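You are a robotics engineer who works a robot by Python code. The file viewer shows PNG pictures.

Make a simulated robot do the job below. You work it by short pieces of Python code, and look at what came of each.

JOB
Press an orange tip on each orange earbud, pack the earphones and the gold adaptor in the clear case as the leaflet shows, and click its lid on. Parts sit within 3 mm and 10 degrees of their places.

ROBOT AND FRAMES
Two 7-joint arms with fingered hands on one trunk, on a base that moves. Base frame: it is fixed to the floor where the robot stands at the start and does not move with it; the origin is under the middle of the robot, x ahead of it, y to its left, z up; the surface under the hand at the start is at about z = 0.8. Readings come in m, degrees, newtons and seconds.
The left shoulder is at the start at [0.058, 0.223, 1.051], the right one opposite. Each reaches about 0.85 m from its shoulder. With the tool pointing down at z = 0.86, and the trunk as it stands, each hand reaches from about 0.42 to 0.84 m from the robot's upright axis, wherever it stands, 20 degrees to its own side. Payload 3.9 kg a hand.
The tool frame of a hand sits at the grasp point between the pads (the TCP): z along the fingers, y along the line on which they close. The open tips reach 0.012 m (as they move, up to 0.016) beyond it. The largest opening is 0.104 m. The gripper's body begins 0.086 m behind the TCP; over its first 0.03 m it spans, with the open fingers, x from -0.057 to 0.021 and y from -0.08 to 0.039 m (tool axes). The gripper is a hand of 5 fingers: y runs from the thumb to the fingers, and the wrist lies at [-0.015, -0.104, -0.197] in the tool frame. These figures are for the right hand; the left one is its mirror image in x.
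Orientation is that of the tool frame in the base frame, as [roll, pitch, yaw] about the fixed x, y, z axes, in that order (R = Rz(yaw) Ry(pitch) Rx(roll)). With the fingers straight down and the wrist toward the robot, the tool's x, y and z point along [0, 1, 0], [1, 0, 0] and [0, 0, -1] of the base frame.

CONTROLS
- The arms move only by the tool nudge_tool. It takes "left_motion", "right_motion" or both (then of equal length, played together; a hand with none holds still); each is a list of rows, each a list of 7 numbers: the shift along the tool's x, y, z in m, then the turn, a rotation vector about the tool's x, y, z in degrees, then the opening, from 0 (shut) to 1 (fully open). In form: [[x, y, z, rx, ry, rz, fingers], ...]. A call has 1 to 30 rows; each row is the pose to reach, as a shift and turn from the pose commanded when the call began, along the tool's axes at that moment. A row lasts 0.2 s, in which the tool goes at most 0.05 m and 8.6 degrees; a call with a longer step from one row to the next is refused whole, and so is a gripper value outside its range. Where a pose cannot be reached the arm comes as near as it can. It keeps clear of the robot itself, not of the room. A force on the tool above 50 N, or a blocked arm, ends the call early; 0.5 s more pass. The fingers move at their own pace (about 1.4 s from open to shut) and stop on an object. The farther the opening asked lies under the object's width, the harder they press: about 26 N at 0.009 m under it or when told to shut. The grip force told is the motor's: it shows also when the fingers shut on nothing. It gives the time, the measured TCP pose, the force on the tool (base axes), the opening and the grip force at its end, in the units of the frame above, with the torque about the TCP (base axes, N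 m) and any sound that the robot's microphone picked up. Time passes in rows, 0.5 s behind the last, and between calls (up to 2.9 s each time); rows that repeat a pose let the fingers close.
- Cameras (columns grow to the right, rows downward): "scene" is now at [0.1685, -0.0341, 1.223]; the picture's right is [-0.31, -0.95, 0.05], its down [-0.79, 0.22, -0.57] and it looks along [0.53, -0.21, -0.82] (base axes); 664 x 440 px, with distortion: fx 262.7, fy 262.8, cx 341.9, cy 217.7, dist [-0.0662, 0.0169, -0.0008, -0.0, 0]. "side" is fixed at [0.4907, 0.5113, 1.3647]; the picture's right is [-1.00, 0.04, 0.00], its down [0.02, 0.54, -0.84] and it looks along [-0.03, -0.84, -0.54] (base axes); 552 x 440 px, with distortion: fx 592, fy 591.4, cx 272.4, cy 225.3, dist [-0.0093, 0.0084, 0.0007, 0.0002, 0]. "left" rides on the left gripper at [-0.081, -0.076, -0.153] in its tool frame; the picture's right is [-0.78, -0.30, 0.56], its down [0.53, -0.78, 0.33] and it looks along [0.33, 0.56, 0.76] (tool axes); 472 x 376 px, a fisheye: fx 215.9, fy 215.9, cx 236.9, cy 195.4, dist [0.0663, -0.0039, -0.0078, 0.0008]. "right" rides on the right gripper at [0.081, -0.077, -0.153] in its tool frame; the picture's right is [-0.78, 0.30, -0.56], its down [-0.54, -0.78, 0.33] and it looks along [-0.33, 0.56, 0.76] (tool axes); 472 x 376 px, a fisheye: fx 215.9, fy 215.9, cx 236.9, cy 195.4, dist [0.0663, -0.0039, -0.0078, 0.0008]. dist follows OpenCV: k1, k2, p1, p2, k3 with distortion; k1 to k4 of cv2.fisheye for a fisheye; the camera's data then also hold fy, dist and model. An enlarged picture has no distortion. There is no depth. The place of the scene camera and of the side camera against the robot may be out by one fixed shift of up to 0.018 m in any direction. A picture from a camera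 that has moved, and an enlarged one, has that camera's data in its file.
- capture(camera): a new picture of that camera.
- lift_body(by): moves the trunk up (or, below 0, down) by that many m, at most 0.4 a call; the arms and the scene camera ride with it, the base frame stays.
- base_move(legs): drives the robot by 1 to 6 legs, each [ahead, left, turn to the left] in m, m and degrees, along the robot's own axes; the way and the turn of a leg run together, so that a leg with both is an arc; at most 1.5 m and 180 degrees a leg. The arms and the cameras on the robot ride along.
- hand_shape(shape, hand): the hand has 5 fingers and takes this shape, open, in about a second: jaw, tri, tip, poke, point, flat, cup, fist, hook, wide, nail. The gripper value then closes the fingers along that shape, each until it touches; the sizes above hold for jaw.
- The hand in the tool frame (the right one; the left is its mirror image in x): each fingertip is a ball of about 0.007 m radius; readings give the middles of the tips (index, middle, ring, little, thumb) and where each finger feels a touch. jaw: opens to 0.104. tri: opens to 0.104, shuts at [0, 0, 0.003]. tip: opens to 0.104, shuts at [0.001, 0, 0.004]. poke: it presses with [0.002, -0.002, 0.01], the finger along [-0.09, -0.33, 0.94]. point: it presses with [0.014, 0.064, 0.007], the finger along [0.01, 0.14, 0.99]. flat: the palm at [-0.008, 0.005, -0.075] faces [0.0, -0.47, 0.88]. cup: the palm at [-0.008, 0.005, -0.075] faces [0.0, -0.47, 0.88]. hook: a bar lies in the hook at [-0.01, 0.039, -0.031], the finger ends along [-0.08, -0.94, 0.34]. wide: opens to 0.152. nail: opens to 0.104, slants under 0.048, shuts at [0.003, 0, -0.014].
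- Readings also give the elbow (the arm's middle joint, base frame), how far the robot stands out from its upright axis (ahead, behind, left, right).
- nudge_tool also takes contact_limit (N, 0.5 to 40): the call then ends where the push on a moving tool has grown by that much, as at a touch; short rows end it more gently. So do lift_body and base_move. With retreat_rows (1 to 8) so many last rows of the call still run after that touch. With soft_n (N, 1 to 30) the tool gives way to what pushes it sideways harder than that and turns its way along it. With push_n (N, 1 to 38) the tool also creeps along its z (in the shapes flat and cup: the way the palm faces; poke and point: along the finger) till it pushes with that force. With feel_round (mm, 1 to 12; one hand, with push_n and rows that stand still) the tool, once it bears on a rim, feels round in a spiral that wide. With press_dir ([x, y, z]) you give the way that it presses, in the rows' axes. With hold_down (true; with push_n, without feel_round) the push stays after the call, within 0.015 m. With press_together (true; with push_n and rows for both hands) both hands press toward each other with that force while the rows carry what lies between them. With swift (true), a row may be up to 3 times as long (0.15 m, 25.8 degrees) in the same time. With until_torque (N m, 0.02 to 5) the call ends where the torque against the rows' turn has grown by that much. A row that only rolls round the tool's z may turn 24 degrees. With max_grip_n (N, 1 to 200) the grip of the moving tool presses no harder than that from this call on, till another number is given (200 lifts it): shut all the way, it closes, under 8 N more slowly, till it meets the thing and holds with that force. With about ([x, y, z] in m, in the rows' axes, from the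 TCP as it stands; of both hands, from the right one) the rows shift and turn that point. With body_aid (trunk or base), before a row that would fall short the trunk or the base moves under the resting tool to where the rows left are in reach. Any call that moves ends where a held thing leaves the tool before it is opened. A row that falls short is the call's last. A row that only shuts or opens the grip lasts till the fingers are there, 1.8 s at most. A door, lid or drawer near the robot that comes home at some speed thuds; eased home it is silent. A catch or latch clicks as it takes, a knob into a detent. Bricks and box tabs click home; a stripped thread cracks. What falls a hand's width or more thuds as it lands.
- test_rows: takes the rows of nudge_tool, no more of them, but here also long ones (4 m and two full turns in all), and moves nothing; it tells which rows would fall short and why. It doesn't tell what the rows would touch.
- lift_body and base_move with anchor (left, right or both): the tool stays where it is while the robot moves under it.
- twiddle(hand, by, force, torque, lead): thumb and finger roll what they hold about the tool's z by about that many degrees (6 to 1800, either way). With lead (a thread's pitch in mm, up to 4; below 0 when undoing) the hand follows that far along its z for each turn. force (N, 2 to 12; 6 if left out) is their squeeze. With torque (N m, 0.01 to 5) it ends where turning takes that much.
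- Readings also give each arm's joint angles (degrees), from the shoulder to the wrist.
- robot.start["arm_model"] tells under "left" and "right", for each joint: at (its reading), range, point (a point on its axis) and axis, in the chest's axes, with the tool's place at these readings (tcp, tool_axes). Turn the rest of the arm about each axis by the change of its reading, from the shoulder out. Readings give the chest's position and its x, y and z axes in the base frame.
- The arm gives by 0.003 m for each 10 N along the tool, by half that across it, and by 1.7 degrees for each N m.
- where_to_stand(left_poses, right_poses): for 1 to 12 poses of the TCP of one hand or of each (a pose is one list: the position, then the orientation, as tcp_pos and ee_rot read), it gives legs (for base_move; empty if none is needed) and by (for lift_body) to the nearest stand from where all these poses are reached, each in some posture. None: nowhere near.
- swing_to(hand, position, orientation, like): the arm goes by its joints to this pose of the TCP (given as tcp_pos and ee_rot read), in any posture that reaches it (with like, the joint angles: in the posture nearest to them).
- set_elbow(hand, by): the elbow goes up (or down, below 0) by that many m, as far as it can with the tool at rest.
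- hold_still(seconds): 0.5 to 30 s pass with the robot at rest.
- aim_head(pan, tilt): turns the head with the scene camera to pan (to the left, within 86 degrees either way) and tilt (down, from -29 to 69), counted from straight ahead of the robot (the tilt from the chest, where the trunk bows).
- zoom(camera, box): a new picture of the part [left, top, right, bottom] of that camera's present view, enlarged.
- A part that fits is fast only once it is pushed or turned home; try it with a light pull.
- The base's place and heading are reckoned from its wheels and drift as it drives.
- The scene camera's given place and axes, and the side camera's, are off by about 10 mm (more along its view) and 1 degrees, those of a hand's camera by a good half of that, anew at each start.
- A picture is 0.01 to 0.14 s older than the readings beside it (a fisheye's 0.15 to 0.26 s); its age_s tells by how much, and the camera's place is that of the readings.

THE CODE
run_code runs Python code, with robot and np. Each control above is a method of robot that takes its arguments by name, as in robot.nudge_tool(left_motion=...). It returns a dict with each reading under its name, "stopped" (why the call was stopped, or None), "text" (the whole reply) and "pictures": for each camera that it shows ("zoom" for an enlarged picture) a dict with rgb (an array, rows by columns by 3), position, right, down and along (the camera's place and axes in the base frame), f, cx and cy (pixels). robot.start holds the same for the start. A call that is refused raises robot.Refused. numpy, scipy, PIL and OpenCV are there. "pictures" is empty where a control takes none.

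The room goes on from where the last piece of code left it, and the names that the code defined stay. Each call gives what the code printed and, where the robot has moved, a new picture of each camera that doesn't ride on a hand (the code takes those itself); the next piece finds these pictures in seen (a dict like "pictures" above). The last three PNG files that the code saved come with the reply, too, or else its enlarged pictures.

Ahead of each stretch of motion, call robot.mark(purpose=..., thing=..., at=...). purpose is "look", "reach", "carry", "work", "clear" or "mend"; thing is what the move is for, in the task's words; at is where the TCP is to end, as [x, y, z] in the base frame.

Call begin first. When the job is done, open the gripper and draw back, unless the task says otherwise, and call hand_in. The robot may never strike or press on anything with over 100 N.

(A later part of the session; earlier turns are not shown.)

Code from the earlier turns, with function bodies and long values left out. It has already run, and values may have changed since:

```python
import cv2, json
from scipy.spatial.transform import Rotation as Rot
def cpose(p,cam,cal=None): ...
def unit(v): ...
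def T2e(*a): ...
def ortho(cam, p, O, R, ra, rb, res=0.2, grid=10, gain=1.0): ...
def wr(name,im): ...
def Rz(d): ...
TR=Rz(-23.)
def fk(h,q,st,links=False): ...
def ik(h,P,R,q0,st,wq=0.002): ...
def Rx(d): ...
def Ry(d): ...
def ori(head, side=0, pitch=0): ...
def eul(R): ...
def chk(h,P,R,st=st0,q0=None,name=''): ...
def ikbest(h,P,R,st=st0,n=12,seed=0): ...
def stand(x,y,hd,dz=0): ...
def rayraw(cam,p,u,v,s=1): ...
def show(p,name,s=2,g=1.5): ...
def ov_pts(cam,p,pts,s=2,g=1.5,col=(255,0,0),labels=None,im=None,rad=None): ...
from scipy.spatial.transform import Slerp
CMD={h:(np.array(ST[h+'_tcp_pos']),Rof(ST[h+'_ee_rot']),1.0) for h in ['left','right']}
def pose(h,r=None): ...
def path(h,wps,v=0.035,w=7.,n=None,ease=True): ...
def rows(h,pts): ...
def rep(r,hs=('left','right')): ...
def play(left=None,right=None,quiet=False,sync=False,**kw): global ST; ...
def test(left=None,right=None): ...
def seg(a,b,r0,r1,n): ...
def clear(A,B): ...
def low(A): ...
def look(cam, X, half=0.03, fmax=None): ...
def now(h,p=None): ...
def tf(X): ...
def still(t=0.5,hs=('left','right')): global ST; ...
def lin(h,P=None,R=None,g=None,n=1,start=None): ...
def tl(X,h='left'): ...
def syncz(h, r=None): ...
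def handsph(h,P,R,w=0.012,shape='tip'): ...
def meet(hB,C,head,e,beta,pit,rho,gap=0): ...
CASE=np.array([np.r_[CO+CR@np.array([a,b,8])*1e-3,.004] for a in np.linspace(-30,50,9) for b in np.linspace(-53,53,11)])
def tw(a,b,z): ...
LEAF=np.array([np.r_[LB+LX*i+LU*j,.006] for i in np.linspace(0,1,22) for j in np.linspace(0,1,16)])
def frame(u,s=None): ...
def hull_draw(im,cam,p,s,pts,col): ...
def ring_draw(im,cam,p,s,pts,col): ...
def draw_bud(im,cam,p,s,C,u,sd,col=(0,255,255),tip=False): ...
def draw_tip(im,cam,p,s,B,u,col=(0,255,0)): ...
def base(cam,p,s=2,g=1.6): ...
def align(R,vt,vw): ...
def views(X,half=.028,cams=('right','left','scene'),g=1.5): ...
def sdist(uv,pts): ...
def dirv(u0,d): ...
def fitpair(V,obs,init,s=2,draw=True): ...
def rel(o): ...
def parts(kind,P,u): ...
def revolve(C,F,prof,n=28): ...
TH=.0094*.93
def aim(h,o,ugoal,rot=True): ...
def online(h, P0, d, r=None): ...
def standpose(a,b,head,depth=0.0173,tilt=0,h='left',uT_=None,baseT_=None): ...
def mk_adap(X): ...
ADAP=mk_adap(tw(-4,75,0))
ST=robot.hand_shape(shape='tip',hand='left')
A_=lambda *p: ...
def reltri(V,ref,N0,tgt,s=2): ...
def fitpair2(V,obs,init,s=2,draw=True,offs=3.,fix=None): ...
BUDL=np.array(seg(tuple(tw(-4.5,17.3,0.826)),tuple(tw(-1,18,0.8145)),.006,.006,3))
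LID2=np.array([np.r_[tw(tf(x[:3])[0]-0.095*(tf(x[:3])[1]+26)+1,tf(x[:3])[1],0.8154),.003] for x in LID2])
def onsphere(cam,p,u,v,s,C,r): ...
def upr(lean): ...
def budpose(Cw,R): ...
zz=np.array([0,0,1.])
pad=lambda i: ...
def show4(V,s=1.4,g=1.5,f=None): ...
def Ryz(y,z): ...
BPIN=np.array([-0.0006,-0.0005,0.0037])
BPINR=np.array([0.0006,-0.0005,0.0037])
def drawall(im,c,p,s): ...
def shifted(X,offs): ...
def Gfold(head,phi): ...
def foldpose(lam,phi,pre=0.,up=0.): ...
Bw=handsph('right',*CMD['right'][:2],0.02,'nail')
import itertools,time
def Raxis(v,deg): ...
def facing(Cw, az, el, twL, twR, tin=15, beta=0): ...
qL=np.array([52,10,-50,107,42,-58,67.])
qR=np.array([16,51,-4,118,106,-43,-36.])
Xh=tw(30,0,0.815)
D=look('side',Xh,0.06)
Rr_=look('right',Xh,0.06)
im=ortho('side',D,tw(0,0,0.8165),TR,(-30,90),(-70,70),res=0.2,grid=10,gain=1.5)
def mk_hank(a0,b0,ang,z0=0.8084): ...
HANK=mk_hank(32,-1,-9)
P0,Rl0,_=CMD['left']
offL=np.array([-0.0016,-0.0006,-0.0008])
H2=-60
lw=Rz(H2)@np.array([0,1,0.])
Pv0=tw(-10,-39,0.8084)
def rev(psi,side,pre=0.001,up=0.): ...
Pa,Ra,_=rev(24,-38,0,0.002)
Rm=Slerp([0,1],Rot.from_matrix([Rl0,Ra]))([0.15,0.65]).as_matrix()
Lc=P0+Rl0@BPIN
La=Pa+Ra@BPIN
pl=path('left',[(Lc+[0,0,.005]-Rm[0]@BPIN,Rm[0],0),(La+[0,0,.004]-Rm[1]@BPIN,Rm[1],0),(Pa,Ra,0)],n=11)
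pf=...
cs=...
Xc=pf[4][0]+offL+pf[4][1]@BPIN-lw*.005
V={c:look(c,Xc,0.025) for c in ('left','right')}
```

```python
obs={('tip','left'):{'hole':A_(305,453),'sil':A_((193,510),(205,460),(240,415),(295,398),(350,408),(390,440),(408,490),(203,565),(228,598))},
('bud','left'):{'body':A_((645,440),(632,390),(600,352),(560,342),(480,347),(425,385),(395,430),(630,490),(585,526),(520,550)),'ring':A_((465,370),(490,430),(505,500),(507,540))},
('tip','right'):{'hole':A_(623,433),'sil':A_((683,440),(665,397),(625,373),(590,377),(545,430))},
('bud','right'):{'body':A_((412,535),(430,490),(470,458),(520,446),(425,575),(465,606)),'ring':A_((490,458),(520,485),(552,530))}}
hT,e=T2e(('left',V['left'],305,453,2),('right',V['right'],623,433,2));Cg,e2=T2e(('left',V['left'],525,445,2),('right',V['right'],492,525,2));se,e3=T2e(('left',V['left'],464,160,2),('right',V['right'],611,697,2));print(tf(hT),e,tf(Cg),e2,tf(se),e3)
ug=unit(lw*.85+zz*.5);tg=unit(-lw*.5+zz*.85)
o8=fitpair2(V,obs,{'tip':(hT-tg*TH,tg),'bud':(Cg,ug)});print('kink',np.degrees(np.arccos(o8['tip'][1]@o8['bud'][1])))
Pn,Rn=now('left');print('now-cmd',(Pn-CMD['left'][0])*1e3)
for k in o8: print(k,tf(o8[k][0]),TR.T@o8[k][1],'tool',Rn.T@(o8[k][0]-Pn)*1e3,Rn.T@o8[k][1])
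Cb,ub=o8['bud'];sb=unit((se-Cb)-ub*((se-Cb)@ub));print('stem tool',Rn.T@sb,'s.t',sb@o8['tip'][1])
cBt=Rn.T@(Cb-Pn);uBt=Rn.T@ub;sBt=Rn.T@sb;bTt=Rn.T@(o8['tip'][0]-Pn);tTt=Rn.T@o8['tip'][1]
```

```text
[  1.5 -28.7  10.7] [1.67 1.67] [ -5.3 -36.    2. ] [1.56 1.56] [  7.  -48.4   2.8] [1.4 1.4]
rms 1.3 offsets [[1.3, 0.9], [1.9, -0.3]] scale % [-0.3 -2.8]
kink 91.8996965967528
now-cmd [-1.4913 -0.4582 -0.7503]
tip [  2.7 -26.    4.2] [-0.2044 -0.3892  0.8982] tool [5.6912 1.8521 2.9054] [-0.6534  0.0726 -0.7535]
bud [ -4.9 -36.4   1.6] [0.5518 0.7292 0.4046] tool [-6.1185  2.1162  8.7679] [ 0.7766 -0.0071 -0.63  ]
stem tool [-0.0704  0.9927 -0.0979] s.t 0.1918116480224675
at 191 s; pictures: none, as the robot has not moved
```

```python
cBt=np.array([-0.0061,0.0008,0.0088]);nBt=unit(np.cross(sBt,uBt))   # n ~ t, square to stem
print(nBt@tTt)
def handover(Cw,az,el,tws,sg):
    Rb=Rz(-23+az-90)@Rx(el);d=Rb[:,1];k=Raxis(d,tws)@Rb[:,0];n=np.cross(k,d)
    RL=np.c_[d,k,n]@np.c_[uBt,sBt,nBt].T;PL=Cw-RL@cBt
    RR=Ryz(sg*n,d);PR=Cw-RR@BPINR
    return PL,RL,PR,RR,d,k
HK=tw(33,-3,0.821);res=[]
for (a,b,z) in ((20,-25,0.872),(30,-20,0.880),(10,-30,0.866)):
 for az,el,tws,sg in itertools.product((70,90,110),(-45,-30,-15,0,20),(-45,-20,0,20,45),(1,-1)):
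    Cw=tw(a,b,z);PL,RL,PR,RR,d,k=handover(Cw,az,el,tws,sg)
    A=handsph('left',PL,RL,0.008,'tip');B=handsph('right',PR,RR,0.017,'tip')
    c=[low(A),low(B),clear(A,ADAP)[0],clear(B,CASE)[0],clear(A,BUDL)[0],clear(A,HANK)[0],clear(A,LEAF)[0],clear(B,LEAF)[0]]
    hh=clear(A,B)[0];cord=np.linalg.norm(Cw+k*.017-HK)*1e3
    if min(c)<6 or hh<0 or cord>66: continue
    q1,e1,r1,m1=ik('left',PL,RL,qL,ST);q2,e2,r2,m2=ik('right',PR,RR,qR,ST)
    if max(e1,e2)>1: continue
    res.append((min(min(c),m1,m2),(a,b,z,az,el,tws,sg),np.round(c).astype(int).tolist(),float(hh),round(cord),round(m1),round(m2),np.round(fk('left',q1,ST,True)[2][3],2),np.round(fk('right',q2,ST,True)[2][3],2)))
res.sort(key=lambda x:-x[0]);print(len(res))
for x in res[:24]: print(round(float(x[0])),*x[1:])
```

```text
0.9808717432706533
57
25 (30, -20, 0.88, 90, -30, 0, 1) [32, 33, 25, 30, 37, 26, 84, 95] 3.6 63 33 42 [0.31 0.26 0.84] [ 0.14 -0.38  0.77]
25 (30, -20, 0.88, 70, -30, 0, 1) [32, 33, 46, 32, 49, 27, 52, 111] 3.6 65 25 25 [0.34 0.22 0.88] [ 0.07 -0.39  0.77]
18 (30, -20, 0.88, 90, -30, 20, 1) [25, 34, 32, 32, 37, 18, 64, 94] 3.6 59 28 34 [0.34 0.24 0.88] [ 0.11 -0.39  0.77]
17 (30, -20, 0.88, 110, -15, 20, -1) [40, 42, 26, 17, 36, 34, 101, 22] 3.8 56 33 31 [0.35 0.26 0.9 ] [ 0.24 -0.49  1.  ]
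17 (20, -25, 0.872, 70, -30, -20, 1) [28, 30, 18, 25, 33, 17, 74, 121] 3.6 61 29 30 [0.29 0.24 0.82] [ 0.09 -0.38  0.76]
17 (30, -20, 0.88, 110, -15, 0, -1) [49, 41, 26, 17, 37, 42, 113, 59] 3.8 61 33 36 [0.32 0.26 0.86] [ 0.22 -0.5   0.97]
16 (20, -25, 0.872, 70, -30, 0, 1) [24, 25, 36, 27, 39, 16, 56, 115] 3.6 58 26 24 [0.33 0.22 0.87] [ 0.06 -0.39  0.77]
16 (30, -20, 0.88, 70, -30, 20, 1) [25, 34, 57, 35, 52, 25, 35, 107] 3.6 61 16 19 [0.37 0.17 0.95] [ 0.05 -0.4   0.77]
16 (30, -20, 0.88, 90, -15, 0, -1) [49, 41, 34, 17, 49, 43, 92, 97] 3.8 63 33 16 [0.34 0.26 0.88] [ 0.19 -0.51  0.95]
15 (30, -20, 0.88, 110, -30, 20, 1) [25, 34, 15, 27, 22, 17, 98, 64] 3.6 57 34 39 [0.31 0.27 0.85] [ 0.18 -0.38  0.79]
15 (20, -25, 0.872, 90, -30, 0, 1) [24, 25, 20, 23, 23, 15, 88, 100] 3.6 56 33 40 [0.3  0.27 0.83] [ 0.12 -0.39  0.78]
15 (30, -20, 0.88, 110, -30, 0, 1) [32, 33, 15, 26, 22, 25, 106, 44] 3.6 61 34 29 [0.28 0.27 0.81] [ 0.21 -0.38  0.81]
15 (30, -20, 0.88, 110, -30, 0, -1) [32, 51, 15, 28, 22, 25, 106, 86] 3.8 61 34 31 [0.28 0.27 0.81] [ 0.25 -0.49  1.01]
14 (30, -20, 0.88, 110, -30, 20, -1) [25, 52, 15, 29, 22, 17, 98, 48] 3.8 57 34 14 [0.31 0.27 0.85] [ 0.26 -0.45  1.16]
13 (20, -25, 0.872, 70, -30, 20, 1) [17, 26, 50, 31, 39, 13, 40, 112] 3.6 55 18 18 [0.36 0.18 0.94] [ 0.04 -0.4   0.77]
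12 (20, -25, 0.872, 90, -15, -20, -1) [44, 29, 20, 12, 35, 36, 103, 107] 3.8 60 37 18 [0.3  0.28 0.83] [ 0.16 -0.51  0.91]
12 (20, -25, 0.872, 70, -30, 20, -1) [17, 44, 50, 32, 39, 13, 40, 126] 3.8 55 18 12 [0.36 0.18 0.94] [ 0.22 -0.5   0.97]
12 (30, -20, 0.88, 70, -30, 20, -1) [25, 52, 57, 34, 52, 25, 35, 121] 3.8 61 16 12 [0.37 0.17 0.95] [ 0.23 -0.49  0.97]
11 (10, -30, 0.866, 70, 0, 0, -1) [50, 16, 49, 17, 41, 38, 94, 131] 3.8 56 29 11 [0.36 0.24 0.93] [ 0.12 -0.34  0.75]
11 (30, -20, 0.88, 70, -45, 0, 1) [18, 54, 30, 36, 42, 11, 38, 113] 3.6 65 22 21 [0.32 0.2  0.86] [ 0.1  -0.47  0.84]
11 (30, -20, 0.88, 110, -30, -20, 1) [36, 38, 11, 33, 22, 31, 111, 22] 3.6 66 30 20 [0.23 0.25 0.77] [ 0.23 -0.4   0.84]
11 (30, -20, 0.88, 110, -30, -20, -1) [36, 50, 11, 27, 22, 31, 111, 90] 3.8 66 30 32 [0.23 0.25 0.77] [ 0.22 -0.5   0.97]
10 (10, -30, 0.866, 70, -30, -20, 1) [22, 24, 12, 23, 25, 10, 80, 128] 3.6 59 29 29 [0.28 0.24 0.81] [ 0.08 -0.38  0.76]
10 (20, -25, 0.872, 70, 0, 0, -1) [56, 22, 56, 10, 45, 43, 88, 123] 3.8 58 28 13 [0.37 0.24 0.94] [ 0.13 -0.33  0.75]
at 191 s; pictures: none, as the robot has not moved
```

```python
sc0=seen['scene']
def undist_ray(p,cam,u,v):
    K=np.array([[p['f'],0,p['cx']],[0,p['fy'],p['cy']],[0,0,1.]]);x=cv2.undistortPoints(np.array([[[u,v]]],float),K,np.array(p['dist'],float))[0,0]
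    o_,R=cpose(p,cam);d=R@np.r_[x,1];return o_,d/np.linalg.norm(d)
TC=[]
for u,v in ((160,278),(540,310),(484,128)):
    o_,d=undist_ray(sc0,'scene',u,v);X=o_+d*(0.803-o_[2])/d[2];TC.append(tf(X));print(X.round(3),tf(X))
def tabclear(h,q):
    pts=fk(h,q,ST,True)[2];sh,el,wr_=pts[1],pts[3],pts[5];m=1e9
    for A0,A1,r0,r1 in ((sh,el,.055,.055),(el,wr_,.055,.042)):
        for t in np.linspace(0,1,12):
            X=A0+(A1-A0)*t;a,b,_=tf(X)*1e-3;z=X[2]
            da=max(TC[0][0]*1e-3-a,0);db=max(b-TC[0][1]*1e-3,TC[1][1]*1e-3-b,0);dz=max(z-0.806,0)
            m=min(m,np.sqrt(da*da+db*db+dz*dz)-(r0+(r1-r0)*t))
    return round(m*1e3)
Cw=tw(27,-20,0.876);PLh,RLh,PRh,RRh,dh_,kh=handover(Cw,90,-33,0,1)
P0,Rl0,_=CMD['left'];offL=np.array([-0.0005,-0.0006,-0.0008])
Rm=Slerp([0,1],Rot.from_matrix([Rl0,RLh]))([0.1]).as_matrix()
pl=path('left',[(P0+[0,0,0.014],Rm[0],0),(PLh-offL,RLh,0)],n=12,v=0.015)
PRpre=PRh-dh_*0.024
pr=path('right',[(PRpre-dh_*0.04+[0,0,0.004],RRh,0.17),(PRpre,RRh,0.17)],n=12)
q1=ST['left_joint angles'];q2=ST['right_joint angles']
for a,b in zip(pl,pr):
    A=handsph('left',a[0],a[1],0.008,'tip');B=handsph('right',b[0],b[1],0.018,'tip')
    q1=ik('left',a[0],a[1],np.array(q1),ST)[0];q2=ik('right',b[0],b[1],np.array(q2),ST)[0]
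    print(clear(A,B)[0],[float(clear(A,X)[0]) for X in (HANK,BUDL,ADAP)],clear(B,CASE)[0],low(B),'table',tabclear('left',q1),tabclear('right',q2),fk('right',q2,ST,True)[2][3].round(2),fk('left',q1,ST,True)[2][3].round(2))
test(left=pl,right=pr)
```

```text
[0.421 0.183 0.803] [-175.2  281.8  -11. ]
[ 0.17  -0.44   0.803] [-162.7 -389.7  -11. ]
[ 0.657 -0.675  0.803] [ 377.4 -416.1  -11. ]
94.7 [11.4, 23.5, 53.0] 65.9 87.5 table 128 154 [ 0.12 -0.54  0.99] [0.38 0.25 0.98]
102.4 [16.3, 26.4, 50.1] 67.2 88.6 table 125 154 [ 0.11 -0.54  0.99] [0.38 0.26 0.97]
106.0 [20.8, 29.1, 46.7] 66.6 89.3 table 120 132 [ 0.1  -0.54  0.96] [0.37 0.26 0.97]
103.4 [25.2, 31.8, 43.3] 65.6 89.5 table 114 104 [ 0.1  -0.52  0.93] [0.37 0.27 0.96]
99.7 [29.3, 32.7, 39.8] 65.2 89.4 table 107 75 [ 0.11 -0.51  0.9 ] [0.37 0.28 0.95]
94.2 [31.7, 33.0, 36.2] 64.9 88.9 table 98 45 [ 0.11 -0.49  0.87] [0.36 0.28 0.94]
86.8 [30.5, 32.7, 32.8] 64.2 88.3 table 90 14 [ 0.12 -0.47  0.84] [0.35 0.29 0.93]
77.8 [28.6, 32.3, 29.5] 63.3 87.5 table 81 -17 [ 0.12 -0.45  0.82] [0.35 0.29 0.91]
69.0 [26.5, 31.9, 26.6] 62.7 86.7 table 71 -40 [ 0.13 -0.43  0.8 ] [0.34 0.29 0.9 ]
60.4 [24.1, 31.5, 24.3] 61.9 86.0 table 62 -44 [ 0.14 -0.4   0.79] [0.34 0.3  0.89]
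44.7 [21.8, 31.3, 22.8] 55.2 72.8 table 53 -53 [ 0.14 -0.39  0.78] [0.33 0.3  0.88]
21.8 [19.5, 31.3, 22.1] 36.3 53.6 table 44 -53 [ 0.14 -0.37  0.77] [0.32 0.3  0.87]
every row is in reach
left fingertips at the last pose, as now bent (base frame): [[0.499, -0.173, 0.871], [0.515, -0.116, 0.881], [0.517, -0.102, 0.868], [0.519, -0.094, 0.859], [0.481, -0.161, 0.873]]
right fingertips at the last pose, as now bent (base frame): [[0.477, -0.195, 0.915], [0.473, -0.236, 0.914], [0.484, -0.251, 0.917], [0.492, -0.26, 0.919], [0.471, -0.214, 0.885]]
at 191 s; pictures: scene, side
```

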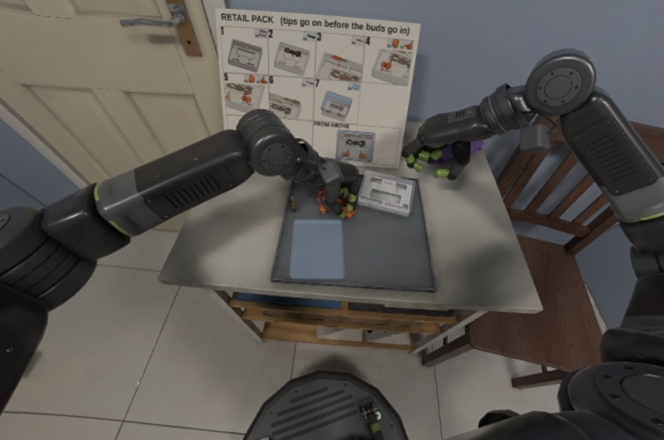

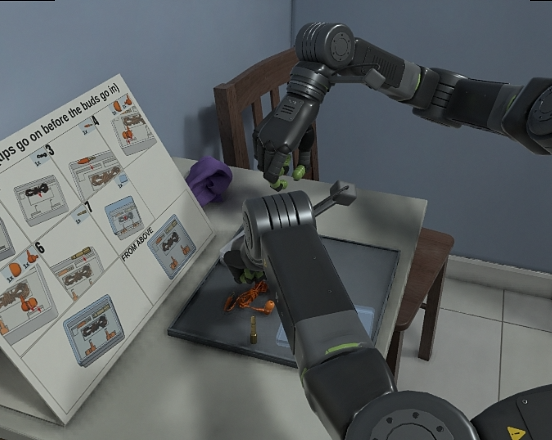

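```python
print('earlier meeting',tabclear('right',np.array([16,51,-4,118,106,-43,-36.])))
def leftpose(Mw,d,k,t,tin):
    # pinch point Mw, pinch axis k, tip axis t tilted tin toward the outer side
    z=-Raxis(k,tin)@t;R=Ryz(k,z);return Mw-R@BPIN,R
res=[]
for (a,b,z) in ((12,-25,0.872),(20,-20,0.876),(8,-35,0.868),(15,-35,0.872)):
 for az,el,tws in itertools.product((80,95,110),(-25,-15,-5),(-25,-10,10)):
    Cw=tw(a,b,z);PL,RL,PR,RR,d,k=handover(Cw,az,el,tws,-1);n=np.cross(k,d)
    B=handsph('right',PR,RR,0.017,'tip');B2=handsph('right',PR,RR,0.009,'tip')
    Ls=[(PL,RL),leftpose(Cw+d*.0122-n*.0013,d,k,n,12),leftpose(Cw+d*.0105,d,k,d,12)]
    c=[low(B),clear(B,CASE)[0],clear(B,LEAF)[0]];hh=[]
    for P,R in Ls:
        A=handsph('left',P,R,0.009,'tip');c.append(min(low(A),clear(A,ADAP)[0],clear(A,BUDL)[0],clear(A,HANK)[0]));hh.append(float(clear(A,B2)[0]))
    cord=np.linalg.norm(Cw+k*.017-HK)*1e3
    if min(c)<6 or min(hh)<0 or cord>64: continue
    q2,e2,r2,m2=ik('right',PR,RR,np.array([40,60,-40,120,40,-70,110.]),ST)
    if e2>1: continue
    ms=[];tb=[tabclear('right',q2)]
    for P,R in Ls:
        q1,e1,r1,m1=ik('left',P,R,qL,ST);ms.append(round(m1) if e1<1 else -1);tb.append(tabclear('left',q1))
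    res.append((min(min(c),min(ms),m2,min(tb)-10),(a,b,z,az,el,tws),np.round(c).astype(int).tolist(),hh,round(cord),ms,round(m2),tb,np.round(q2).astype(int)))
res.sort(key=lambda x:-x[0]);print(len(res))
for x in res[:12]: print(round(float(x[0])),*x[1:])
print(eul(leftpose(Cw,TR[:,1],TR[:,0],zz,12)[1]),eul(ori(-23,-12,0)))
```

```text
earlier meeting 10
3
4 (20, -20, 0.876, 95, -5, 10) [29, 6, 62, 31, 43, 9] [1.7, 1.9, 3.8] 55 [32, 14, 35] 25 [57, 95, 231, 14] [ 43  57 -26 110 102 -74 147]
-19 (20, -20, 0.876, 95, -5, -10) [30, 6, 98, 31, 41, 8] [1.7, 1.9, 3.8] 60 [35, 18, 33] 26 [41, 73, 206, -9] [ 33  56 -17 118  88 -69 138]
-47 (20, -20, 0.876, 80, -5, 10) [29, 12, 105, 43, 43, 8] [1.7, 1.9, 3.8] 56 [29, 17, 29] 7 [-37, 100, 216, 5] [ 29  41  -4 121  81 -85 165]
[180. -12.  67.] [180.  12.  67.]
at 191 s; pictures: none, as the robot has not moved
```

```python
res=[]
for (a,b,z) in ((20,-15,0.882),(24,-12,0.888),(18,-18,0.880)):
 for az,el,tws in itertools.product((90,100,110),(-25,-15,-8),(0,12,25)):
    Cw=tw(a,b,z);PL,RL,PR,RR,d,k=handover(Cw,az,el,tws,-1);n=np.cross(k,d)
    B=handsph('right',PR,RR,0.017,'tip');B2=handsph('right',PR,RR,0.009,'tip')
    Ls=[(PL,RL),leftpose(Cw+d*.0122-n*.0013,d,k,n,12)]
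    c=[low(B),clear(B,CASE)[0],clear(B,LEAF)[0]];hh=[]
    for P,R in Ls:
        A=handsph('left',P,R,0.009,'tip');c.append(min(low(A),clear(A,ADAP)[0],clear(A,BUDL)[0],clear(A,HANK)[0]));hh.append(float(clear(A,B2)[0]))
    cord=np.linalg.norm(Cw+k*.017-HK)*1e3
    if min(c)<6 or min(hh)<0 or cord>66: continue
    q2,e2,r2,m2=ik('right',PR,RR,np.array([43,57,-26,110,102,-74,147.]),ST)
    if e2>1: continue
    ms=[];tb=[tabclear('right',q2)]
    for P,R in Ls:
        q1,e1,r1,m1=ik('left',P,R,qL,ST);ms.append(round(m1) if e1<1 else -1);tb.append(tabclear('left',q1))
    res.append((min(min(c),min(ms),m2,min(tb)-15),(a,b,z,az,el,tws),np.round(c).astype(int).tolist(),hh,round(cord),ms,round(m2),tb,np.round(q2).astype(int)))
res.sort(key=lambda x:-x[0]);print(len(res))
for x in res[:10]: print(round(float(x[0])),*x[1:])
res2=[]
for (a,b,z) in ((22,-15,0.884),(24,-20,0.888)):
 for az,el,twL,twR in itertools.product((85,100),(-8,0,8),(0,15,30),(75,90,105)):
    if twR-twL<60: continue
    PL,RL,PR,RR,d=facing(tw(a,b,z),az,el,twL,twR,tin=12)
    A=handsph('left',PL,RL,0.009,'tip');B=handsph('right',PR,RR,0.009,'tip')
    c=[low(A),low(B),clear(A,ADAP)[0],clear(B,CASE)[0],clear(A,BUDL)[0],clear(A,HANK)[0],clear(A,LEAF)[0],clear(B,LEAF)[0]]
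    if min(c)<6: continue
    q1,e1,r1,m1=ik('left',PL,RL,qL,ST);q2,e2,r2,m2=ik('right',PR,RR,np.array([43,57,-26,110,102,-74,147.]),ST)
    if max(e1,e2)>1: continue
    tb=[tabclear('left',q1),tabclear('right',q2)]
    res2.append((min(min(c),m1,m2,min(tb)-15),(a,b,z,az,el,twL,twR),np.round(c).astype(int).tolist(),float(clear(A,B)[0]),round(m1),round(m2),tb))
res2.sort(key=lambda x:-x[0]);print(len(res2))
for x in res2[:8]: print(round(float(x[0])),*x[1:])
```

```text
72
20 (24, -12, 0.888, 100, -15, 12) [49, 25, 63, 27, 51] [1.7, 1.9] 64 [34, 20] 24 [143, 78, 221] [ 78  63 -65 105 112 -73 148]
19 (20, -15, 0.882, 100, -15, 12) [43, 19, 63, 23, 46] [1.7, 1.9] 59 [34, 20] 24 [136, 75, 218] [ 75  63 -62 106 111 -73 148]
19 (24, -12, 0.888, 110, -15, 12) [49, 25, 46, 23, 52] [1.7, 1.9] 64 [35, 19] 34 [130, 76, 234] [ 78  58 -62  98 114 -81 137]
19 (20, -15, 0.882, 110, -15, 12) [43, 19, 46, 21, 46] [1.7, 1.9] 58 [35, 19] 34 [127, 73, 230] [ 76  59 -61  99 114 -81 137]
19 (20, -15, 0.882, 100, -15, 0) [43, 19, 86, 23, 44] [1.7, 1.9] 62 [35, 22] 28 [118, 67, 214] [ 66  63 -51 112 101 -72 144]
19 (20, -15, 0.882, 110, -15, 0) [43, 19, 69, 22, 45] [1.7, 1.9] 61 [34, 19] 37 [111, 67, 229] [ 68  60 -52 105 106 -78 131]
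18 (24, -12, 0.888, 100, -25, 12) [57, 33, 77, 19, 49] [1.7, 1.9] 65 [34, 26] 18 [180, 56, 186] [ 95  60 -81 105 111 -75 154]
18 (18, -18, 0.88, 100, -15, 12) [41, 18, 63, 24, 44] [1.7, 1.9] 57 [34, 20] 24 [137, 74, 217] [ 75  64 -62 107 111 -73 148]
17 (18, -18, 0.88, 110, -15, 0) [41, 17, 69, 21, 44] [1.7, 1.9] 60 [34, 19] 37 [111, 66, 227] [ 67  61 -51 105 106 -78 131]
17 (20, -15, 0.882, 90, -8, 12) [37, 17, 77, 33, 47] [1.7, 1.9] 59 [32, 17] 19 [140, 95, 226] [ 70  69 -62 113 111 -58 153]
58
14 (24, -20, 0.888, 100, 0, 15, 90) [33, 38, 14, 14, 24, 25, 109, 65] 2.4 35 35 [38, 82]
14 (24, -20, 0.888, 85, 0, 15, 90) [33, 38, 19, 14, 32, 24, 86, 107] 2.4 32 20 [30, 109]
14 (24, -20, 0.888, 85, 0, 30, 90) [30, 38, 17, 14, 30, 21, 89, 107] 0.5 32 20 [44, 109]
12 (24, -20, 0.888, 85, 0, 15, 105) [33, 36, 19, 12, 32, 24, 86, 81] 3.8 32 20 [30, 127]
12 (24, -20, 0.888, 85, 0, 30, 105) [30, 36, 17, 12, 30, 21, 89, 81] 2.4 32 20 [44, 127]
12 (22, -15, 0.884, 85, 0, 15, 75) [29, 26, 14, 12, 31, 23, 86, 109] 0.5 32 18 [28, 30]
12 (24, -20, 0.888, 100, 0, 15, 105) [33, 36, 14, 12, 24, 25, 109, 37] 3.8 35 34 [38, 84]
12 (24, -20, 0.888, 100, 0, 0, 90) [38, 38, 14, 14, 28, 30, 103, 65] 3.8 36 35 [27, 82]
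at 191 s; pictures: none, as the robot has not moved
```

```python
Cw=tw(20,-15,0.882);PLh,RLh,PRh,RRh,dh_,kh=handover(Cw,100,-15,12,-1)
P0,Rl0,_=CMD['left']
Rm=Slerp([0,1],Rot.from_matrix([Rl0,RLh]))([0.1]).as_matrix()
pl=path('left',[(P0+[0,0,0.014],Rm[0],0),(PLh-offL,RLh,0)],n=14,v=0.015)
PRpre=PRh-dh_*0.024
Pr0,Rr0,_=CMD['right'];CMD['right']=(Pr0,Rr0,1.0)
print('turn',np.degrees(Rot.from_matrix(RRh@Rr0.T).magnitude()))
pr=path('right',[(PRpre-dh_*0.03+[0,0,0.004],RRh,0.17),(PRpre,RRh,0.17)],n=25)
CMD['right']=(Pr0,Rr0,0.2)
pl2=[CMD['left']]*6+pl;pl2+=[pl2[-1]]*(len(pr)-len(pl2))
q1=ST['left_joint angles'];q2=ST['right_joint angles']
for a,b in list(zip(pl2,pr)):
    A=handsph('left',a[0],a[1],0.008,'tip');B=handsph('right',b[0],b[1],0.104*b[2],'tip')
    q1=ik('left',a[0],a[1],np.array(q1),ST)[0];q2,e2,_,m2=ik('right',b[0],b[1],np.array(q2),ST)
    print(clear(A,B)[0],[float(clear(A,X)[0]) for X in (HANK,BUDL,ADAP)],clear(B,CASE)[0],clear(B,LEAF)[0],low(B),'table',tabclear('left',q1),tabclear('right',q2),q2.round().astype(int),round(e2,1))
test(left=pl2,right=pr)
```

```text
turn 168.11234479587517
62.2 [5.7, 19.1, 54.6] 60.5 107.0 84.4 table 129 155 [ 54  75 -28 113  98 -76 -12] 0.0
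67.0 [5.7, 19.1, 54.6] 58.6 103.9 82.8 table 130 165 [ 62  77 -36 112  99 -75  -6] 0.0
72.1 [5.7, 19.1, 54.6] 56.9 101.4 81.0 table 131 171 [ 68  77 -44 111 100 -75   0] 0.0
77.1 [5.7, 19.1, 54.6] 55.0 99.7 79.0 table 131 175 [ 74  77 -50 110 101 -76   6] 0.0
82.0 [5.7, 19.1, 54.6] 52.9 97.7 76.9 table 131 179 [ 79  77 -56 109 102 -76  12] 0.0
86.3 [5.7, 19.1, 54.6] 50.6 94.3 74.8 table 131 182 [ 84  77 -62 108 103 -76  18] 0.0
91.1 [10.0, 23.2, 53.6] 48.4 91.7 72.6 table 134 185 [ 89  77 -67 107 104 -77  24] 0.0
95.0 [14.7, 26.6, 52.1] 46.4 89.4 70.5 table 136 188 [ 92  76 -72 105 105 -77  30] 0.0
98.3 [19.1, 29.6, 50.2] 44.5 86.2 68.5 table 136 190 [ 95  76 -75 104 106 -78  36] 0.0
102.0 [23.6, 32.7, 48.2] 42.7 83.3 66.8 table 136 191 [ 97  76 -78 103 107 -78  43] 0.0
105.7 [28.2, 35.6, 46.3] 41.2 81.5 65.2 table 135 192 [ 98  75 -80 102 108 -79  49] 0.0
108.4 [32.6, 38.2, 44.3] 40.1 80.5 64.0 table 135 192 [ 99  75 -81 102 110 -79  55] 0.0
108.5 [36.8, 39.7, 42.3] 39.1 80.0 63.0 table 134 192 [ 99  74 -82 101 111 -80  62] 0.0
106.3 [40.6, 40.9, 40.2] 38.4 80.6 62.4 table 133 191 [ 98  74 -82 100 112 -80  69] 0.0
103.7 [42.8, 41.9, 37.6] 38.1 81.6 62.1 table 131 190 [ 98  74 -82 100 113 -80  76] 0.0
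100.8 [43.1, 42.7, 34.8] 38.0 82.7 62.2 table 129 189 [ 97  74 -81 100 114 -80  83] 0.0
97.4 [43.2, 43.3, 31.9] 38.3 84.3 62.5 table 126 187 [ 96  73 -81 100 115 -80  90] 0.0
92.4 [43.0, 43.6, 29.0] 38.2 86.5 62.3 table 124 185 [ 94  73 -80 101 116 -80  97] 0.0
86.5 [42.4, 43.7, 26.1] 38.3 89.3 62.4 table 121 183 [ 93  73 -78 101 117 -79 104] 0.0
80.8 [41.7, 43.6, 23.2] 38.0 83.9 62.0 table 118 181 [ 91  73 -77 102 118 -78 111] 0.0
73.5 [41.7, 43.6, 23.2] 37.0 80.0 61.1 table 118 179 [ 90  73 -76 102 119 -77 118] 0.0
66.1 [41.7, 43.6, 23.2] 36.7 77.2 60.5 table 118 179 [ 89  72 -76 103 120 -76 125] 0.0
58.7 [41.7, 43.6, 23.2] 36.1 76.0 60.3 table 117 179 [ 90  72 -78 104 121 -74 132] 0.0
50.2 [41.7, 43.6, 23.2] 36.4 75.7 60.4 table 117 182 [ 93  72 -81 105 122 -71 138] 0.0
21.7 [41.7, 43.6, 23.2] 24.6 64.7 48.7 table 117 183 [ 95  69 -86 106 121 -67 141] 0.0
every row is in reach
left fingertips at the last pose, as now bent (base frame): [[0.494, -0.163, 0.877], [0.507, -0.111, 0.906], [0.507, -0.094, 0.898], [0.507, -0.083, 0.892], [0.476, -0.154, 0.884]]
right fingertips at the last pose, as now bent (base frame): [[0.474, -0.209, 0.875], [0.461, -0.233, 0.907], [0.444, -0.236, 0.915], [0.433, -0.239, 0.92], [0.482, -0.203, 0.91]]
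at 191 s; pictures: scene, side
```

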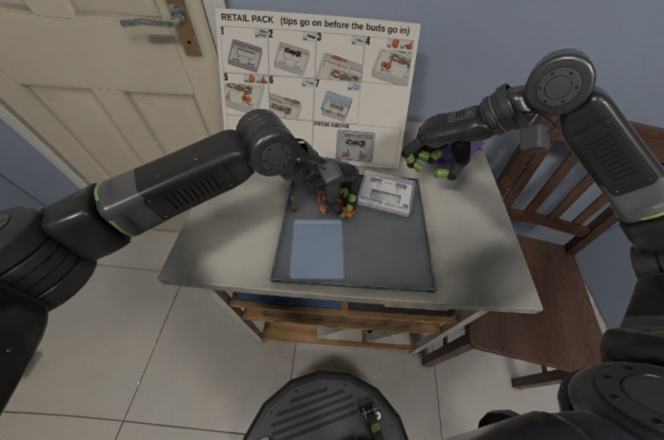

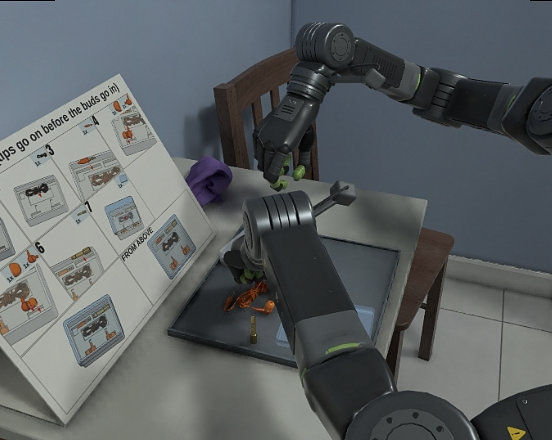

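```python
robot.mark(purpose='mend',thing='right earbud',at=[float(x) for x in PRh])
ST=robot.hand_shape(shape='tip',hand='right');CMD['right']=(Pr0,Rr0,1.0)
pr=path('right',[(PRpre-dh_*0.03+[0,0,0.004],RRh,0.17),(PRpre,RRh,0.17)],n=27,v=0.011)
pl2=[CMD['left']]*8+pl
r=play(left=pl2,right=pr+[pr[-1]]*2)
V={c:look(c,Cw,0.03) for c in ('left','right','scene','side')};show4(V)
```

```text
left [ 0.4863 -0.1561  0.8821] [-150.3   51.    95. ] dev mm [-1.7 -0.7 -1. ] deg 0.5 F [-0.4, 0.9, -1.5] w 0.0075 g 3.1
    q [ 78  16 -69  93  75 -54  78] idx [-0.0012, 0.0103, 0.0038] th [-0.0005, -0.0098, 0.0024]
right [ 0.4775 -0.1917  0.8897] [-104.9   11.2  -16.3] dev mm [-0.6  0.7  0.9] deg 0.6 F [-0.2, 1.3, 0.0] w 0.0166 g 0.0
    q [ 54  57 -31 107 103 -88 150] idx [0.0009, 0.015, 0.0045] th [-0.0006, -0.0163, 0.0036]
  > left_mean force: [-0.11, -0.01, -0.4]
  > left_touch: [[-0.0003, 0.0063, 0.0036], -, -, -, [0.0018, -0.0052, 0.0023]]
  > right_mean force: [-0.03, -0.18, -0.16]
  > left joints allow a turn about the tool's z of: [120.0, -110.0]
  > right joints allow a turn about the tool's z of: [70.0, -360.0]
[('left', 660), ('right', 660), ('scene', 929), ('side', 772)]
at 199 s; pictures: scene, side, z0.png, z1.png
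```

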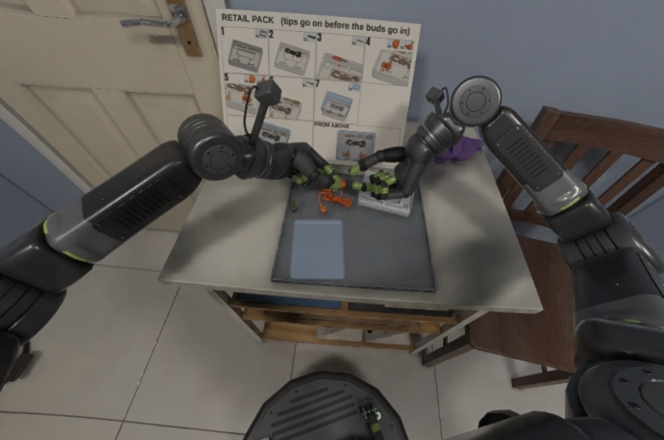

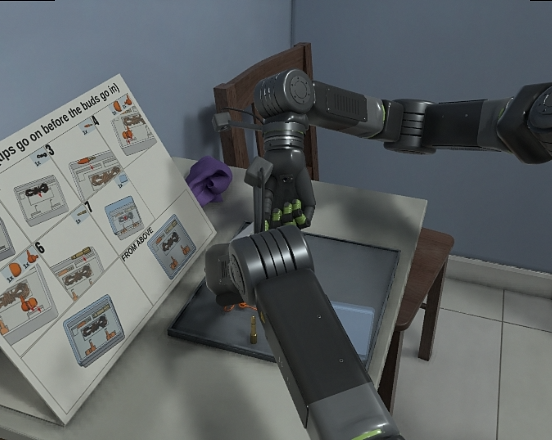

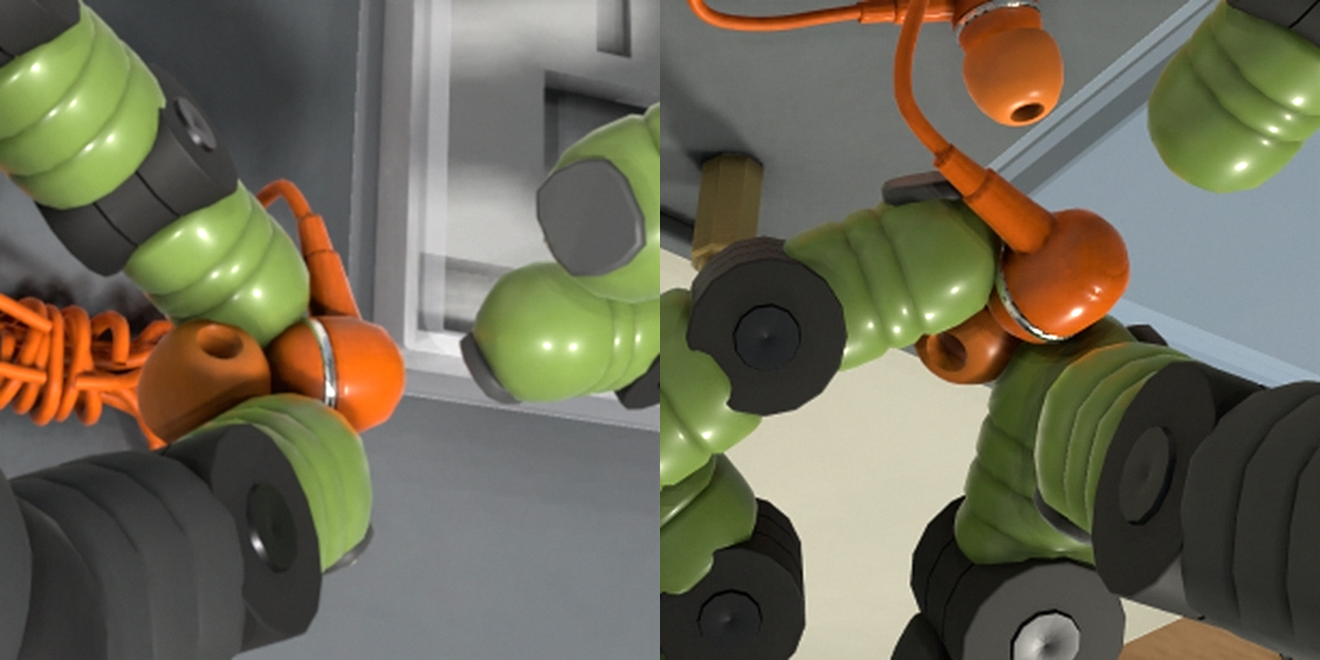

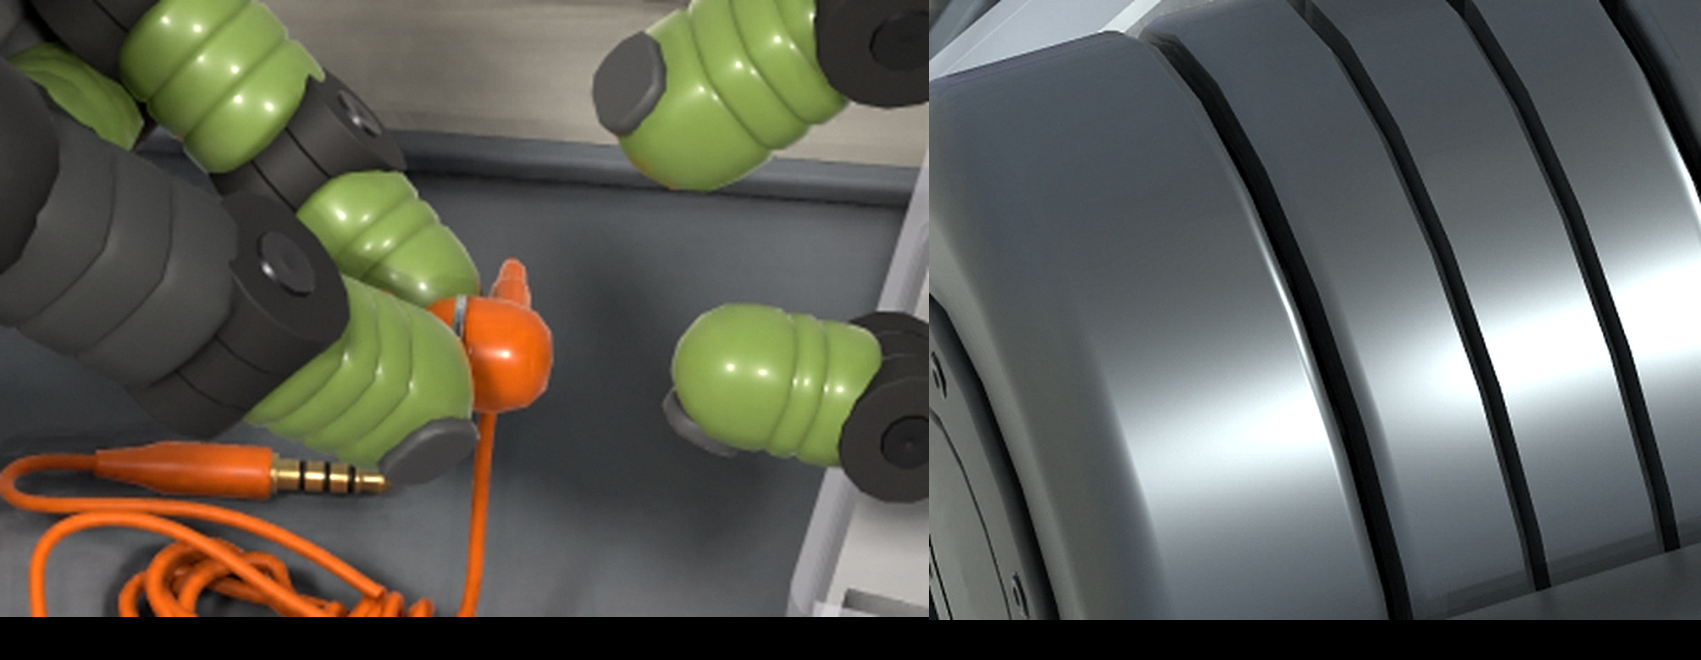

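```python
obs={('bud','left'):{'body':A_((405,375),(395,340),(370,322),(335,315),(400,400),(380,422),(360,432),(285,335),(268,355)),'ring':A_((315,322),(326,360),(330,400))},
('bud','right'):{'body':A_((469,268),(458,232),(425,209),(460,300),(430,328),(395,341),(336,290),(343,255)),'ring':A_((340,300),(358,324),(385,337))},
('bud','scene'):{'body':A_((552,355),(543,322),(520,303),(475,296),(545,385),(520,406),(490,412)),'ring':A_((461,300),(459,330))},
('tip','left'):{'hole':A_(219,342),'sil':A_((137,395),(145,365),(170,333),(205,320),(245,330),(268,360),(150,430))},
('tip','right'):{'hole':A_(289,349),'sil':A_((258,345),(272,372),(300,384),(332,378),(350,355))}}
nh=np.cross(kh,dh_)
o9=fitpair2(V if False else {c:V[c] for c in ('left','right','scene')},obs,{'tip':(Cw+dh_*.0122-nh*.0034,nh),'bud':(Cw,dh_)},s=1.4);Cb,ub=o9['bud'];Bt,tt=o9['tip']
print('kink',np.degrees(np.arccos(ub@tt)));PnR,RnR=now('right');ftR=np.array(ST['right_fingertips'])
print('bud in right tool',RnR.T@(Cb-PnR)*1e3,RnR.T@ub,'t',RnR.T@tt)
Sb=Cb-ub*.0009
ref={'left':(350,372),'right':(410,268),'scene':(496,354)}
Ic,e1=reltri(V,ref,Sb,{'left':(545,332),'right':(565,115),'scene':(742,375)},1.4);Tc,e2=reltri(V,ref,Sb,{'right':(462,430),'scene':(692,112)},1.4)
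print('idx',RnR.T@(Ic-Cb)*1e3,e1,'th',RnR.T@(Tc-Cb)*1e3,e2,'model',ftR[0]*1e3,ftR[4]*1e3)
def drawall(im,c,p,s):
    draw_bud(im,c,p,s,Cb,ub,kh);draw_tip(im,c,p,s,Bt,tt)
    for X in (PnR+RnR@ftR[0],PnR+RnR@ftR[4]):
        o_,_=cpose(p,c);ring_draw(im,c,p,s,revolve(X,frame(unit(X-o_)),[(0,.0072)])[0],(255,255,0))
show4({c:V[c] for c in ('left','right','scene')},f=drawall)
```

```text
rms 1.72 offsets [[0.7, 4.3], [5.6, -3.9], [1.7, 3.2]] scale % [ 0.3 -6.4]
kink 94.84705712295178
bud in right tool [ 0.9787  1.1783 29.2483] [ 0.008  -0.1993  0.9799] t [ 0.3055 -0.9119 -0.2742]
idx [  1.3327   9.452  -23.3669] [0.29 0.32 0.51] th [  1.9236 -21.6097 -24.5306] [0.42 0.42] model [ 0.9 15.   4.5] [ -0.6 -16.3   3.6]
[('left', 660), ('right', 660), ('scene', 929)]
at 199 s; pictures: z0.png, z1.png
```

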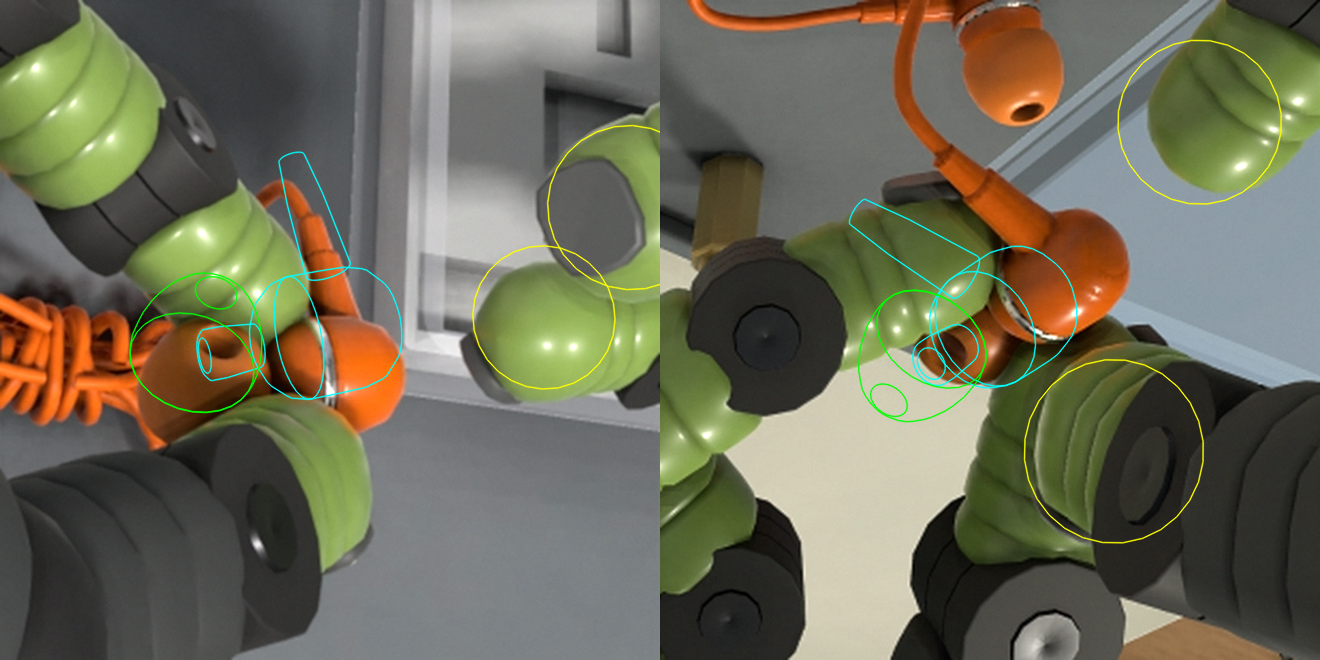

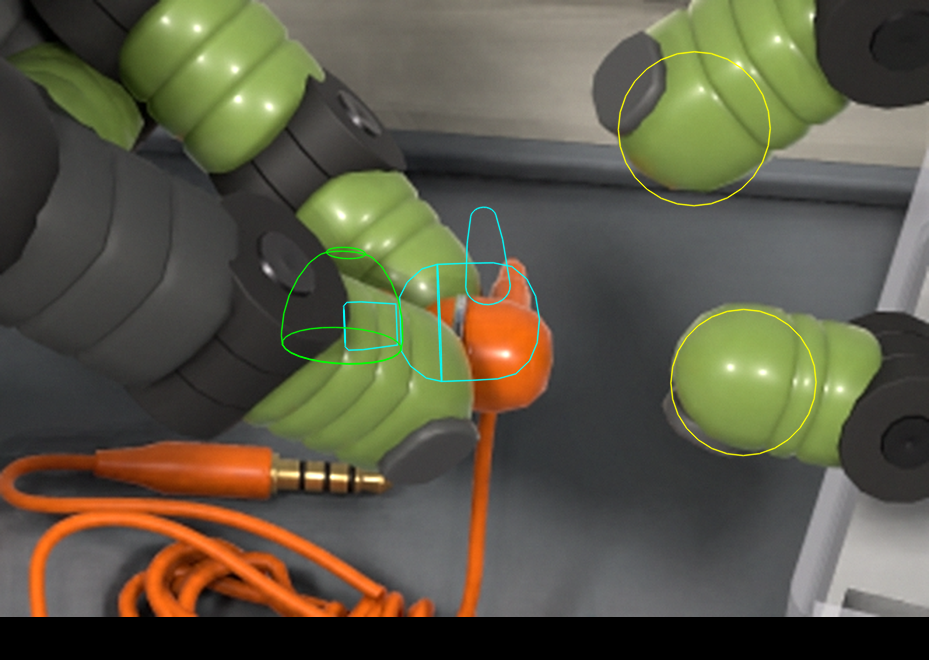

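```python
midR=PnR+RnR@(ftR[0]+ftR[4])/2
Cb0=midR-RnR@np.array([0.0016,-0.0061,-0.0239])
V3={c:V[c] for c in ('left','right','scene')}
o9=fitpair2(V3,obs,{'tip':(Cb0+ub*.0122-tt*.0034,tt),'bud':(Cb0,ub)},s=1.4);Cb,ub=o9['bud'];Bt,tt=o9['tip']
print('kink',np.degrees(np.arccos(ub@tt)),'bud in right tool',RnR.T@(Cb-PnR)*1e3,RnR.T@ub,'t',RnR.T@tt)
se,e=reltri(V,ref,Cb-ub*.0009,{'left':(314,218),'right':(285,156),'scene':(512,262)},1.4);sb=unit((se-Cb)-ub*((se-Cb)@ub));print('stem',RnR.T@sb,e,(se-Cb)@ub,(se-Cb)@sb)
Ic,e1=reltri(V,ref,Cb-ub*.0009,{'left':(545,332),'right':(565,115),'scene':(742,375)},1.4);Tc,e2=reltri(V,ref,Cb-ub*.0009,{'right':(462,430),'scene':(692,112)},1.4)
mid=(Ic+Tc)/2;print(RnR.T@(mid-Cb)*1e3)
Pc_,Rc_,_=CMD['right'];dRr=align(np.eye(3),RnR[:,2],ub);dRr=Raxis(ub,0)@dRr
RG_=dRr@Rc_;PG_=Cb+ub*0.0003+dRr@(Pc_-mid)
B=handsph('right',PG_,RG_,0.017,'tip');A=handsph('left',*pose('left'),0.006,'tip')
print(clear(B,CASE),low(B),clear(A,B),eul(RG_),(PG_-Pc_)*1e3);q=chk('right',PG_,RG_,ST);print(tabclear('right',q))
```

```text
rms 1.64 offsets [[-0.4, 0.9], [1.9, -0.9], [-0.4, -1.2]] scale % [ 1.1 -6. ]
kink 96.26706879303299 bud in right tool [-1.2761  5.4916 28.2023] [ 0.0718 -0.1823  0.9806] t [ 0.3186 -0.8986 -0.3017]
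stem [ 0.9942  0.0918 -0.0557] [0.33 0.27 0.44] -0.0020686192016457438 0.016956769908338862
[  1.5223  -6.1359 -24.0594]
(np.float64(8.3), 12, 7) 30.0 (np.float64(1.0), 15, 15) [-95.5709  10.8899 -20.2353] [  2.0793  22.3739 -12.1349]
          right  [ 55  65 -44 111 109 -64 148] err 0.0mm 0.0deg margin 24 elbow [ 0.18 -0.52  0.95]
105
at 199 s; pictures: none, as the robot has not moved
```

```python
pr=path('right',[(PG_-ub*0.014,RG_,0.17),(PG_,RG_,0.17)],n=6,v=0.01)
r=play(right=pr,contact_limit=3,quiet=True);print(r['stopped'],r.get('right_touch'),r['right_wrist_force'])
if not r['stopped']:
    r=play(right=[(PG_,RG_,0.0)]*3,max_grip_n=10);rep(ST,['left'])
V={c:look(c,Cb+ub*.004,0.025) for c in ('left','right','scene')}
for i,c in enumerate(V): show(V[c],f'z{i}.png',2)
```

```text
None None [0.1, 0.2, -0.3]
right [ 0.4796 -0.1699  0.8771] [-95.2  10.9 -19.8] dev mm [-0.6  0.2  0.4] deg 0.5 F [-0.2, -0.2, 1.0] w 0.0063 g 10.1
    q [ 44  58 -27 111 102 -74 150] idx [0.0007, 0.0089, 0.0046] th [-0.0001, -0.0129, 0.0034]
  > left_mean force: [-0.17, -0.01, -0.36]
  > left_touch: [[0.0007, 0.0062, 0.0023], -, -, -, [0.0006, -0.0037, 0.002]]
  > right_mean force: [0.06, 0.25, 0.45]
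  > right_touch: [[0.0018, 0.0042, 0.0038], -, -, -, [-0.0003, -0.0059, 0.0032]]
  > right joints allow a turn about the tool's z of: [70.0, -360.0]
left [ 0.4862 -0.1561  0.882 ] [-150.3   51.    95. ] dev mm [-1.8 -0.7 -1.1] deg 0.5 F [0.2, -0.6, -0.9] w 0.0076 g 3.4
    q [ 78  16 -69  93  75 -54  78] idx [-0.0012, 0.0103, 0.0038] th [-0.0005, -0.0098, 0.0024]
  > left_mean force: [-0.17, -0.01, -0.36]
  > left_touch: [[0.0007, 0.0062, 0.0023], -, -, -, [0.0006, -0.0037, 0.002]]
  > right_mean force: [0.06, 0.25, 0.45]
  > right_touch: [[0.0018, 0.0042, 0.0038], -, -, -, [-0.0003, -0.0059, 0.0032]]
  > right joints allow a turn about the tool's z of: [70.0, -360.0]
at 202 s; pictures: scene, side, z0.png, z1.png, z2.png
```

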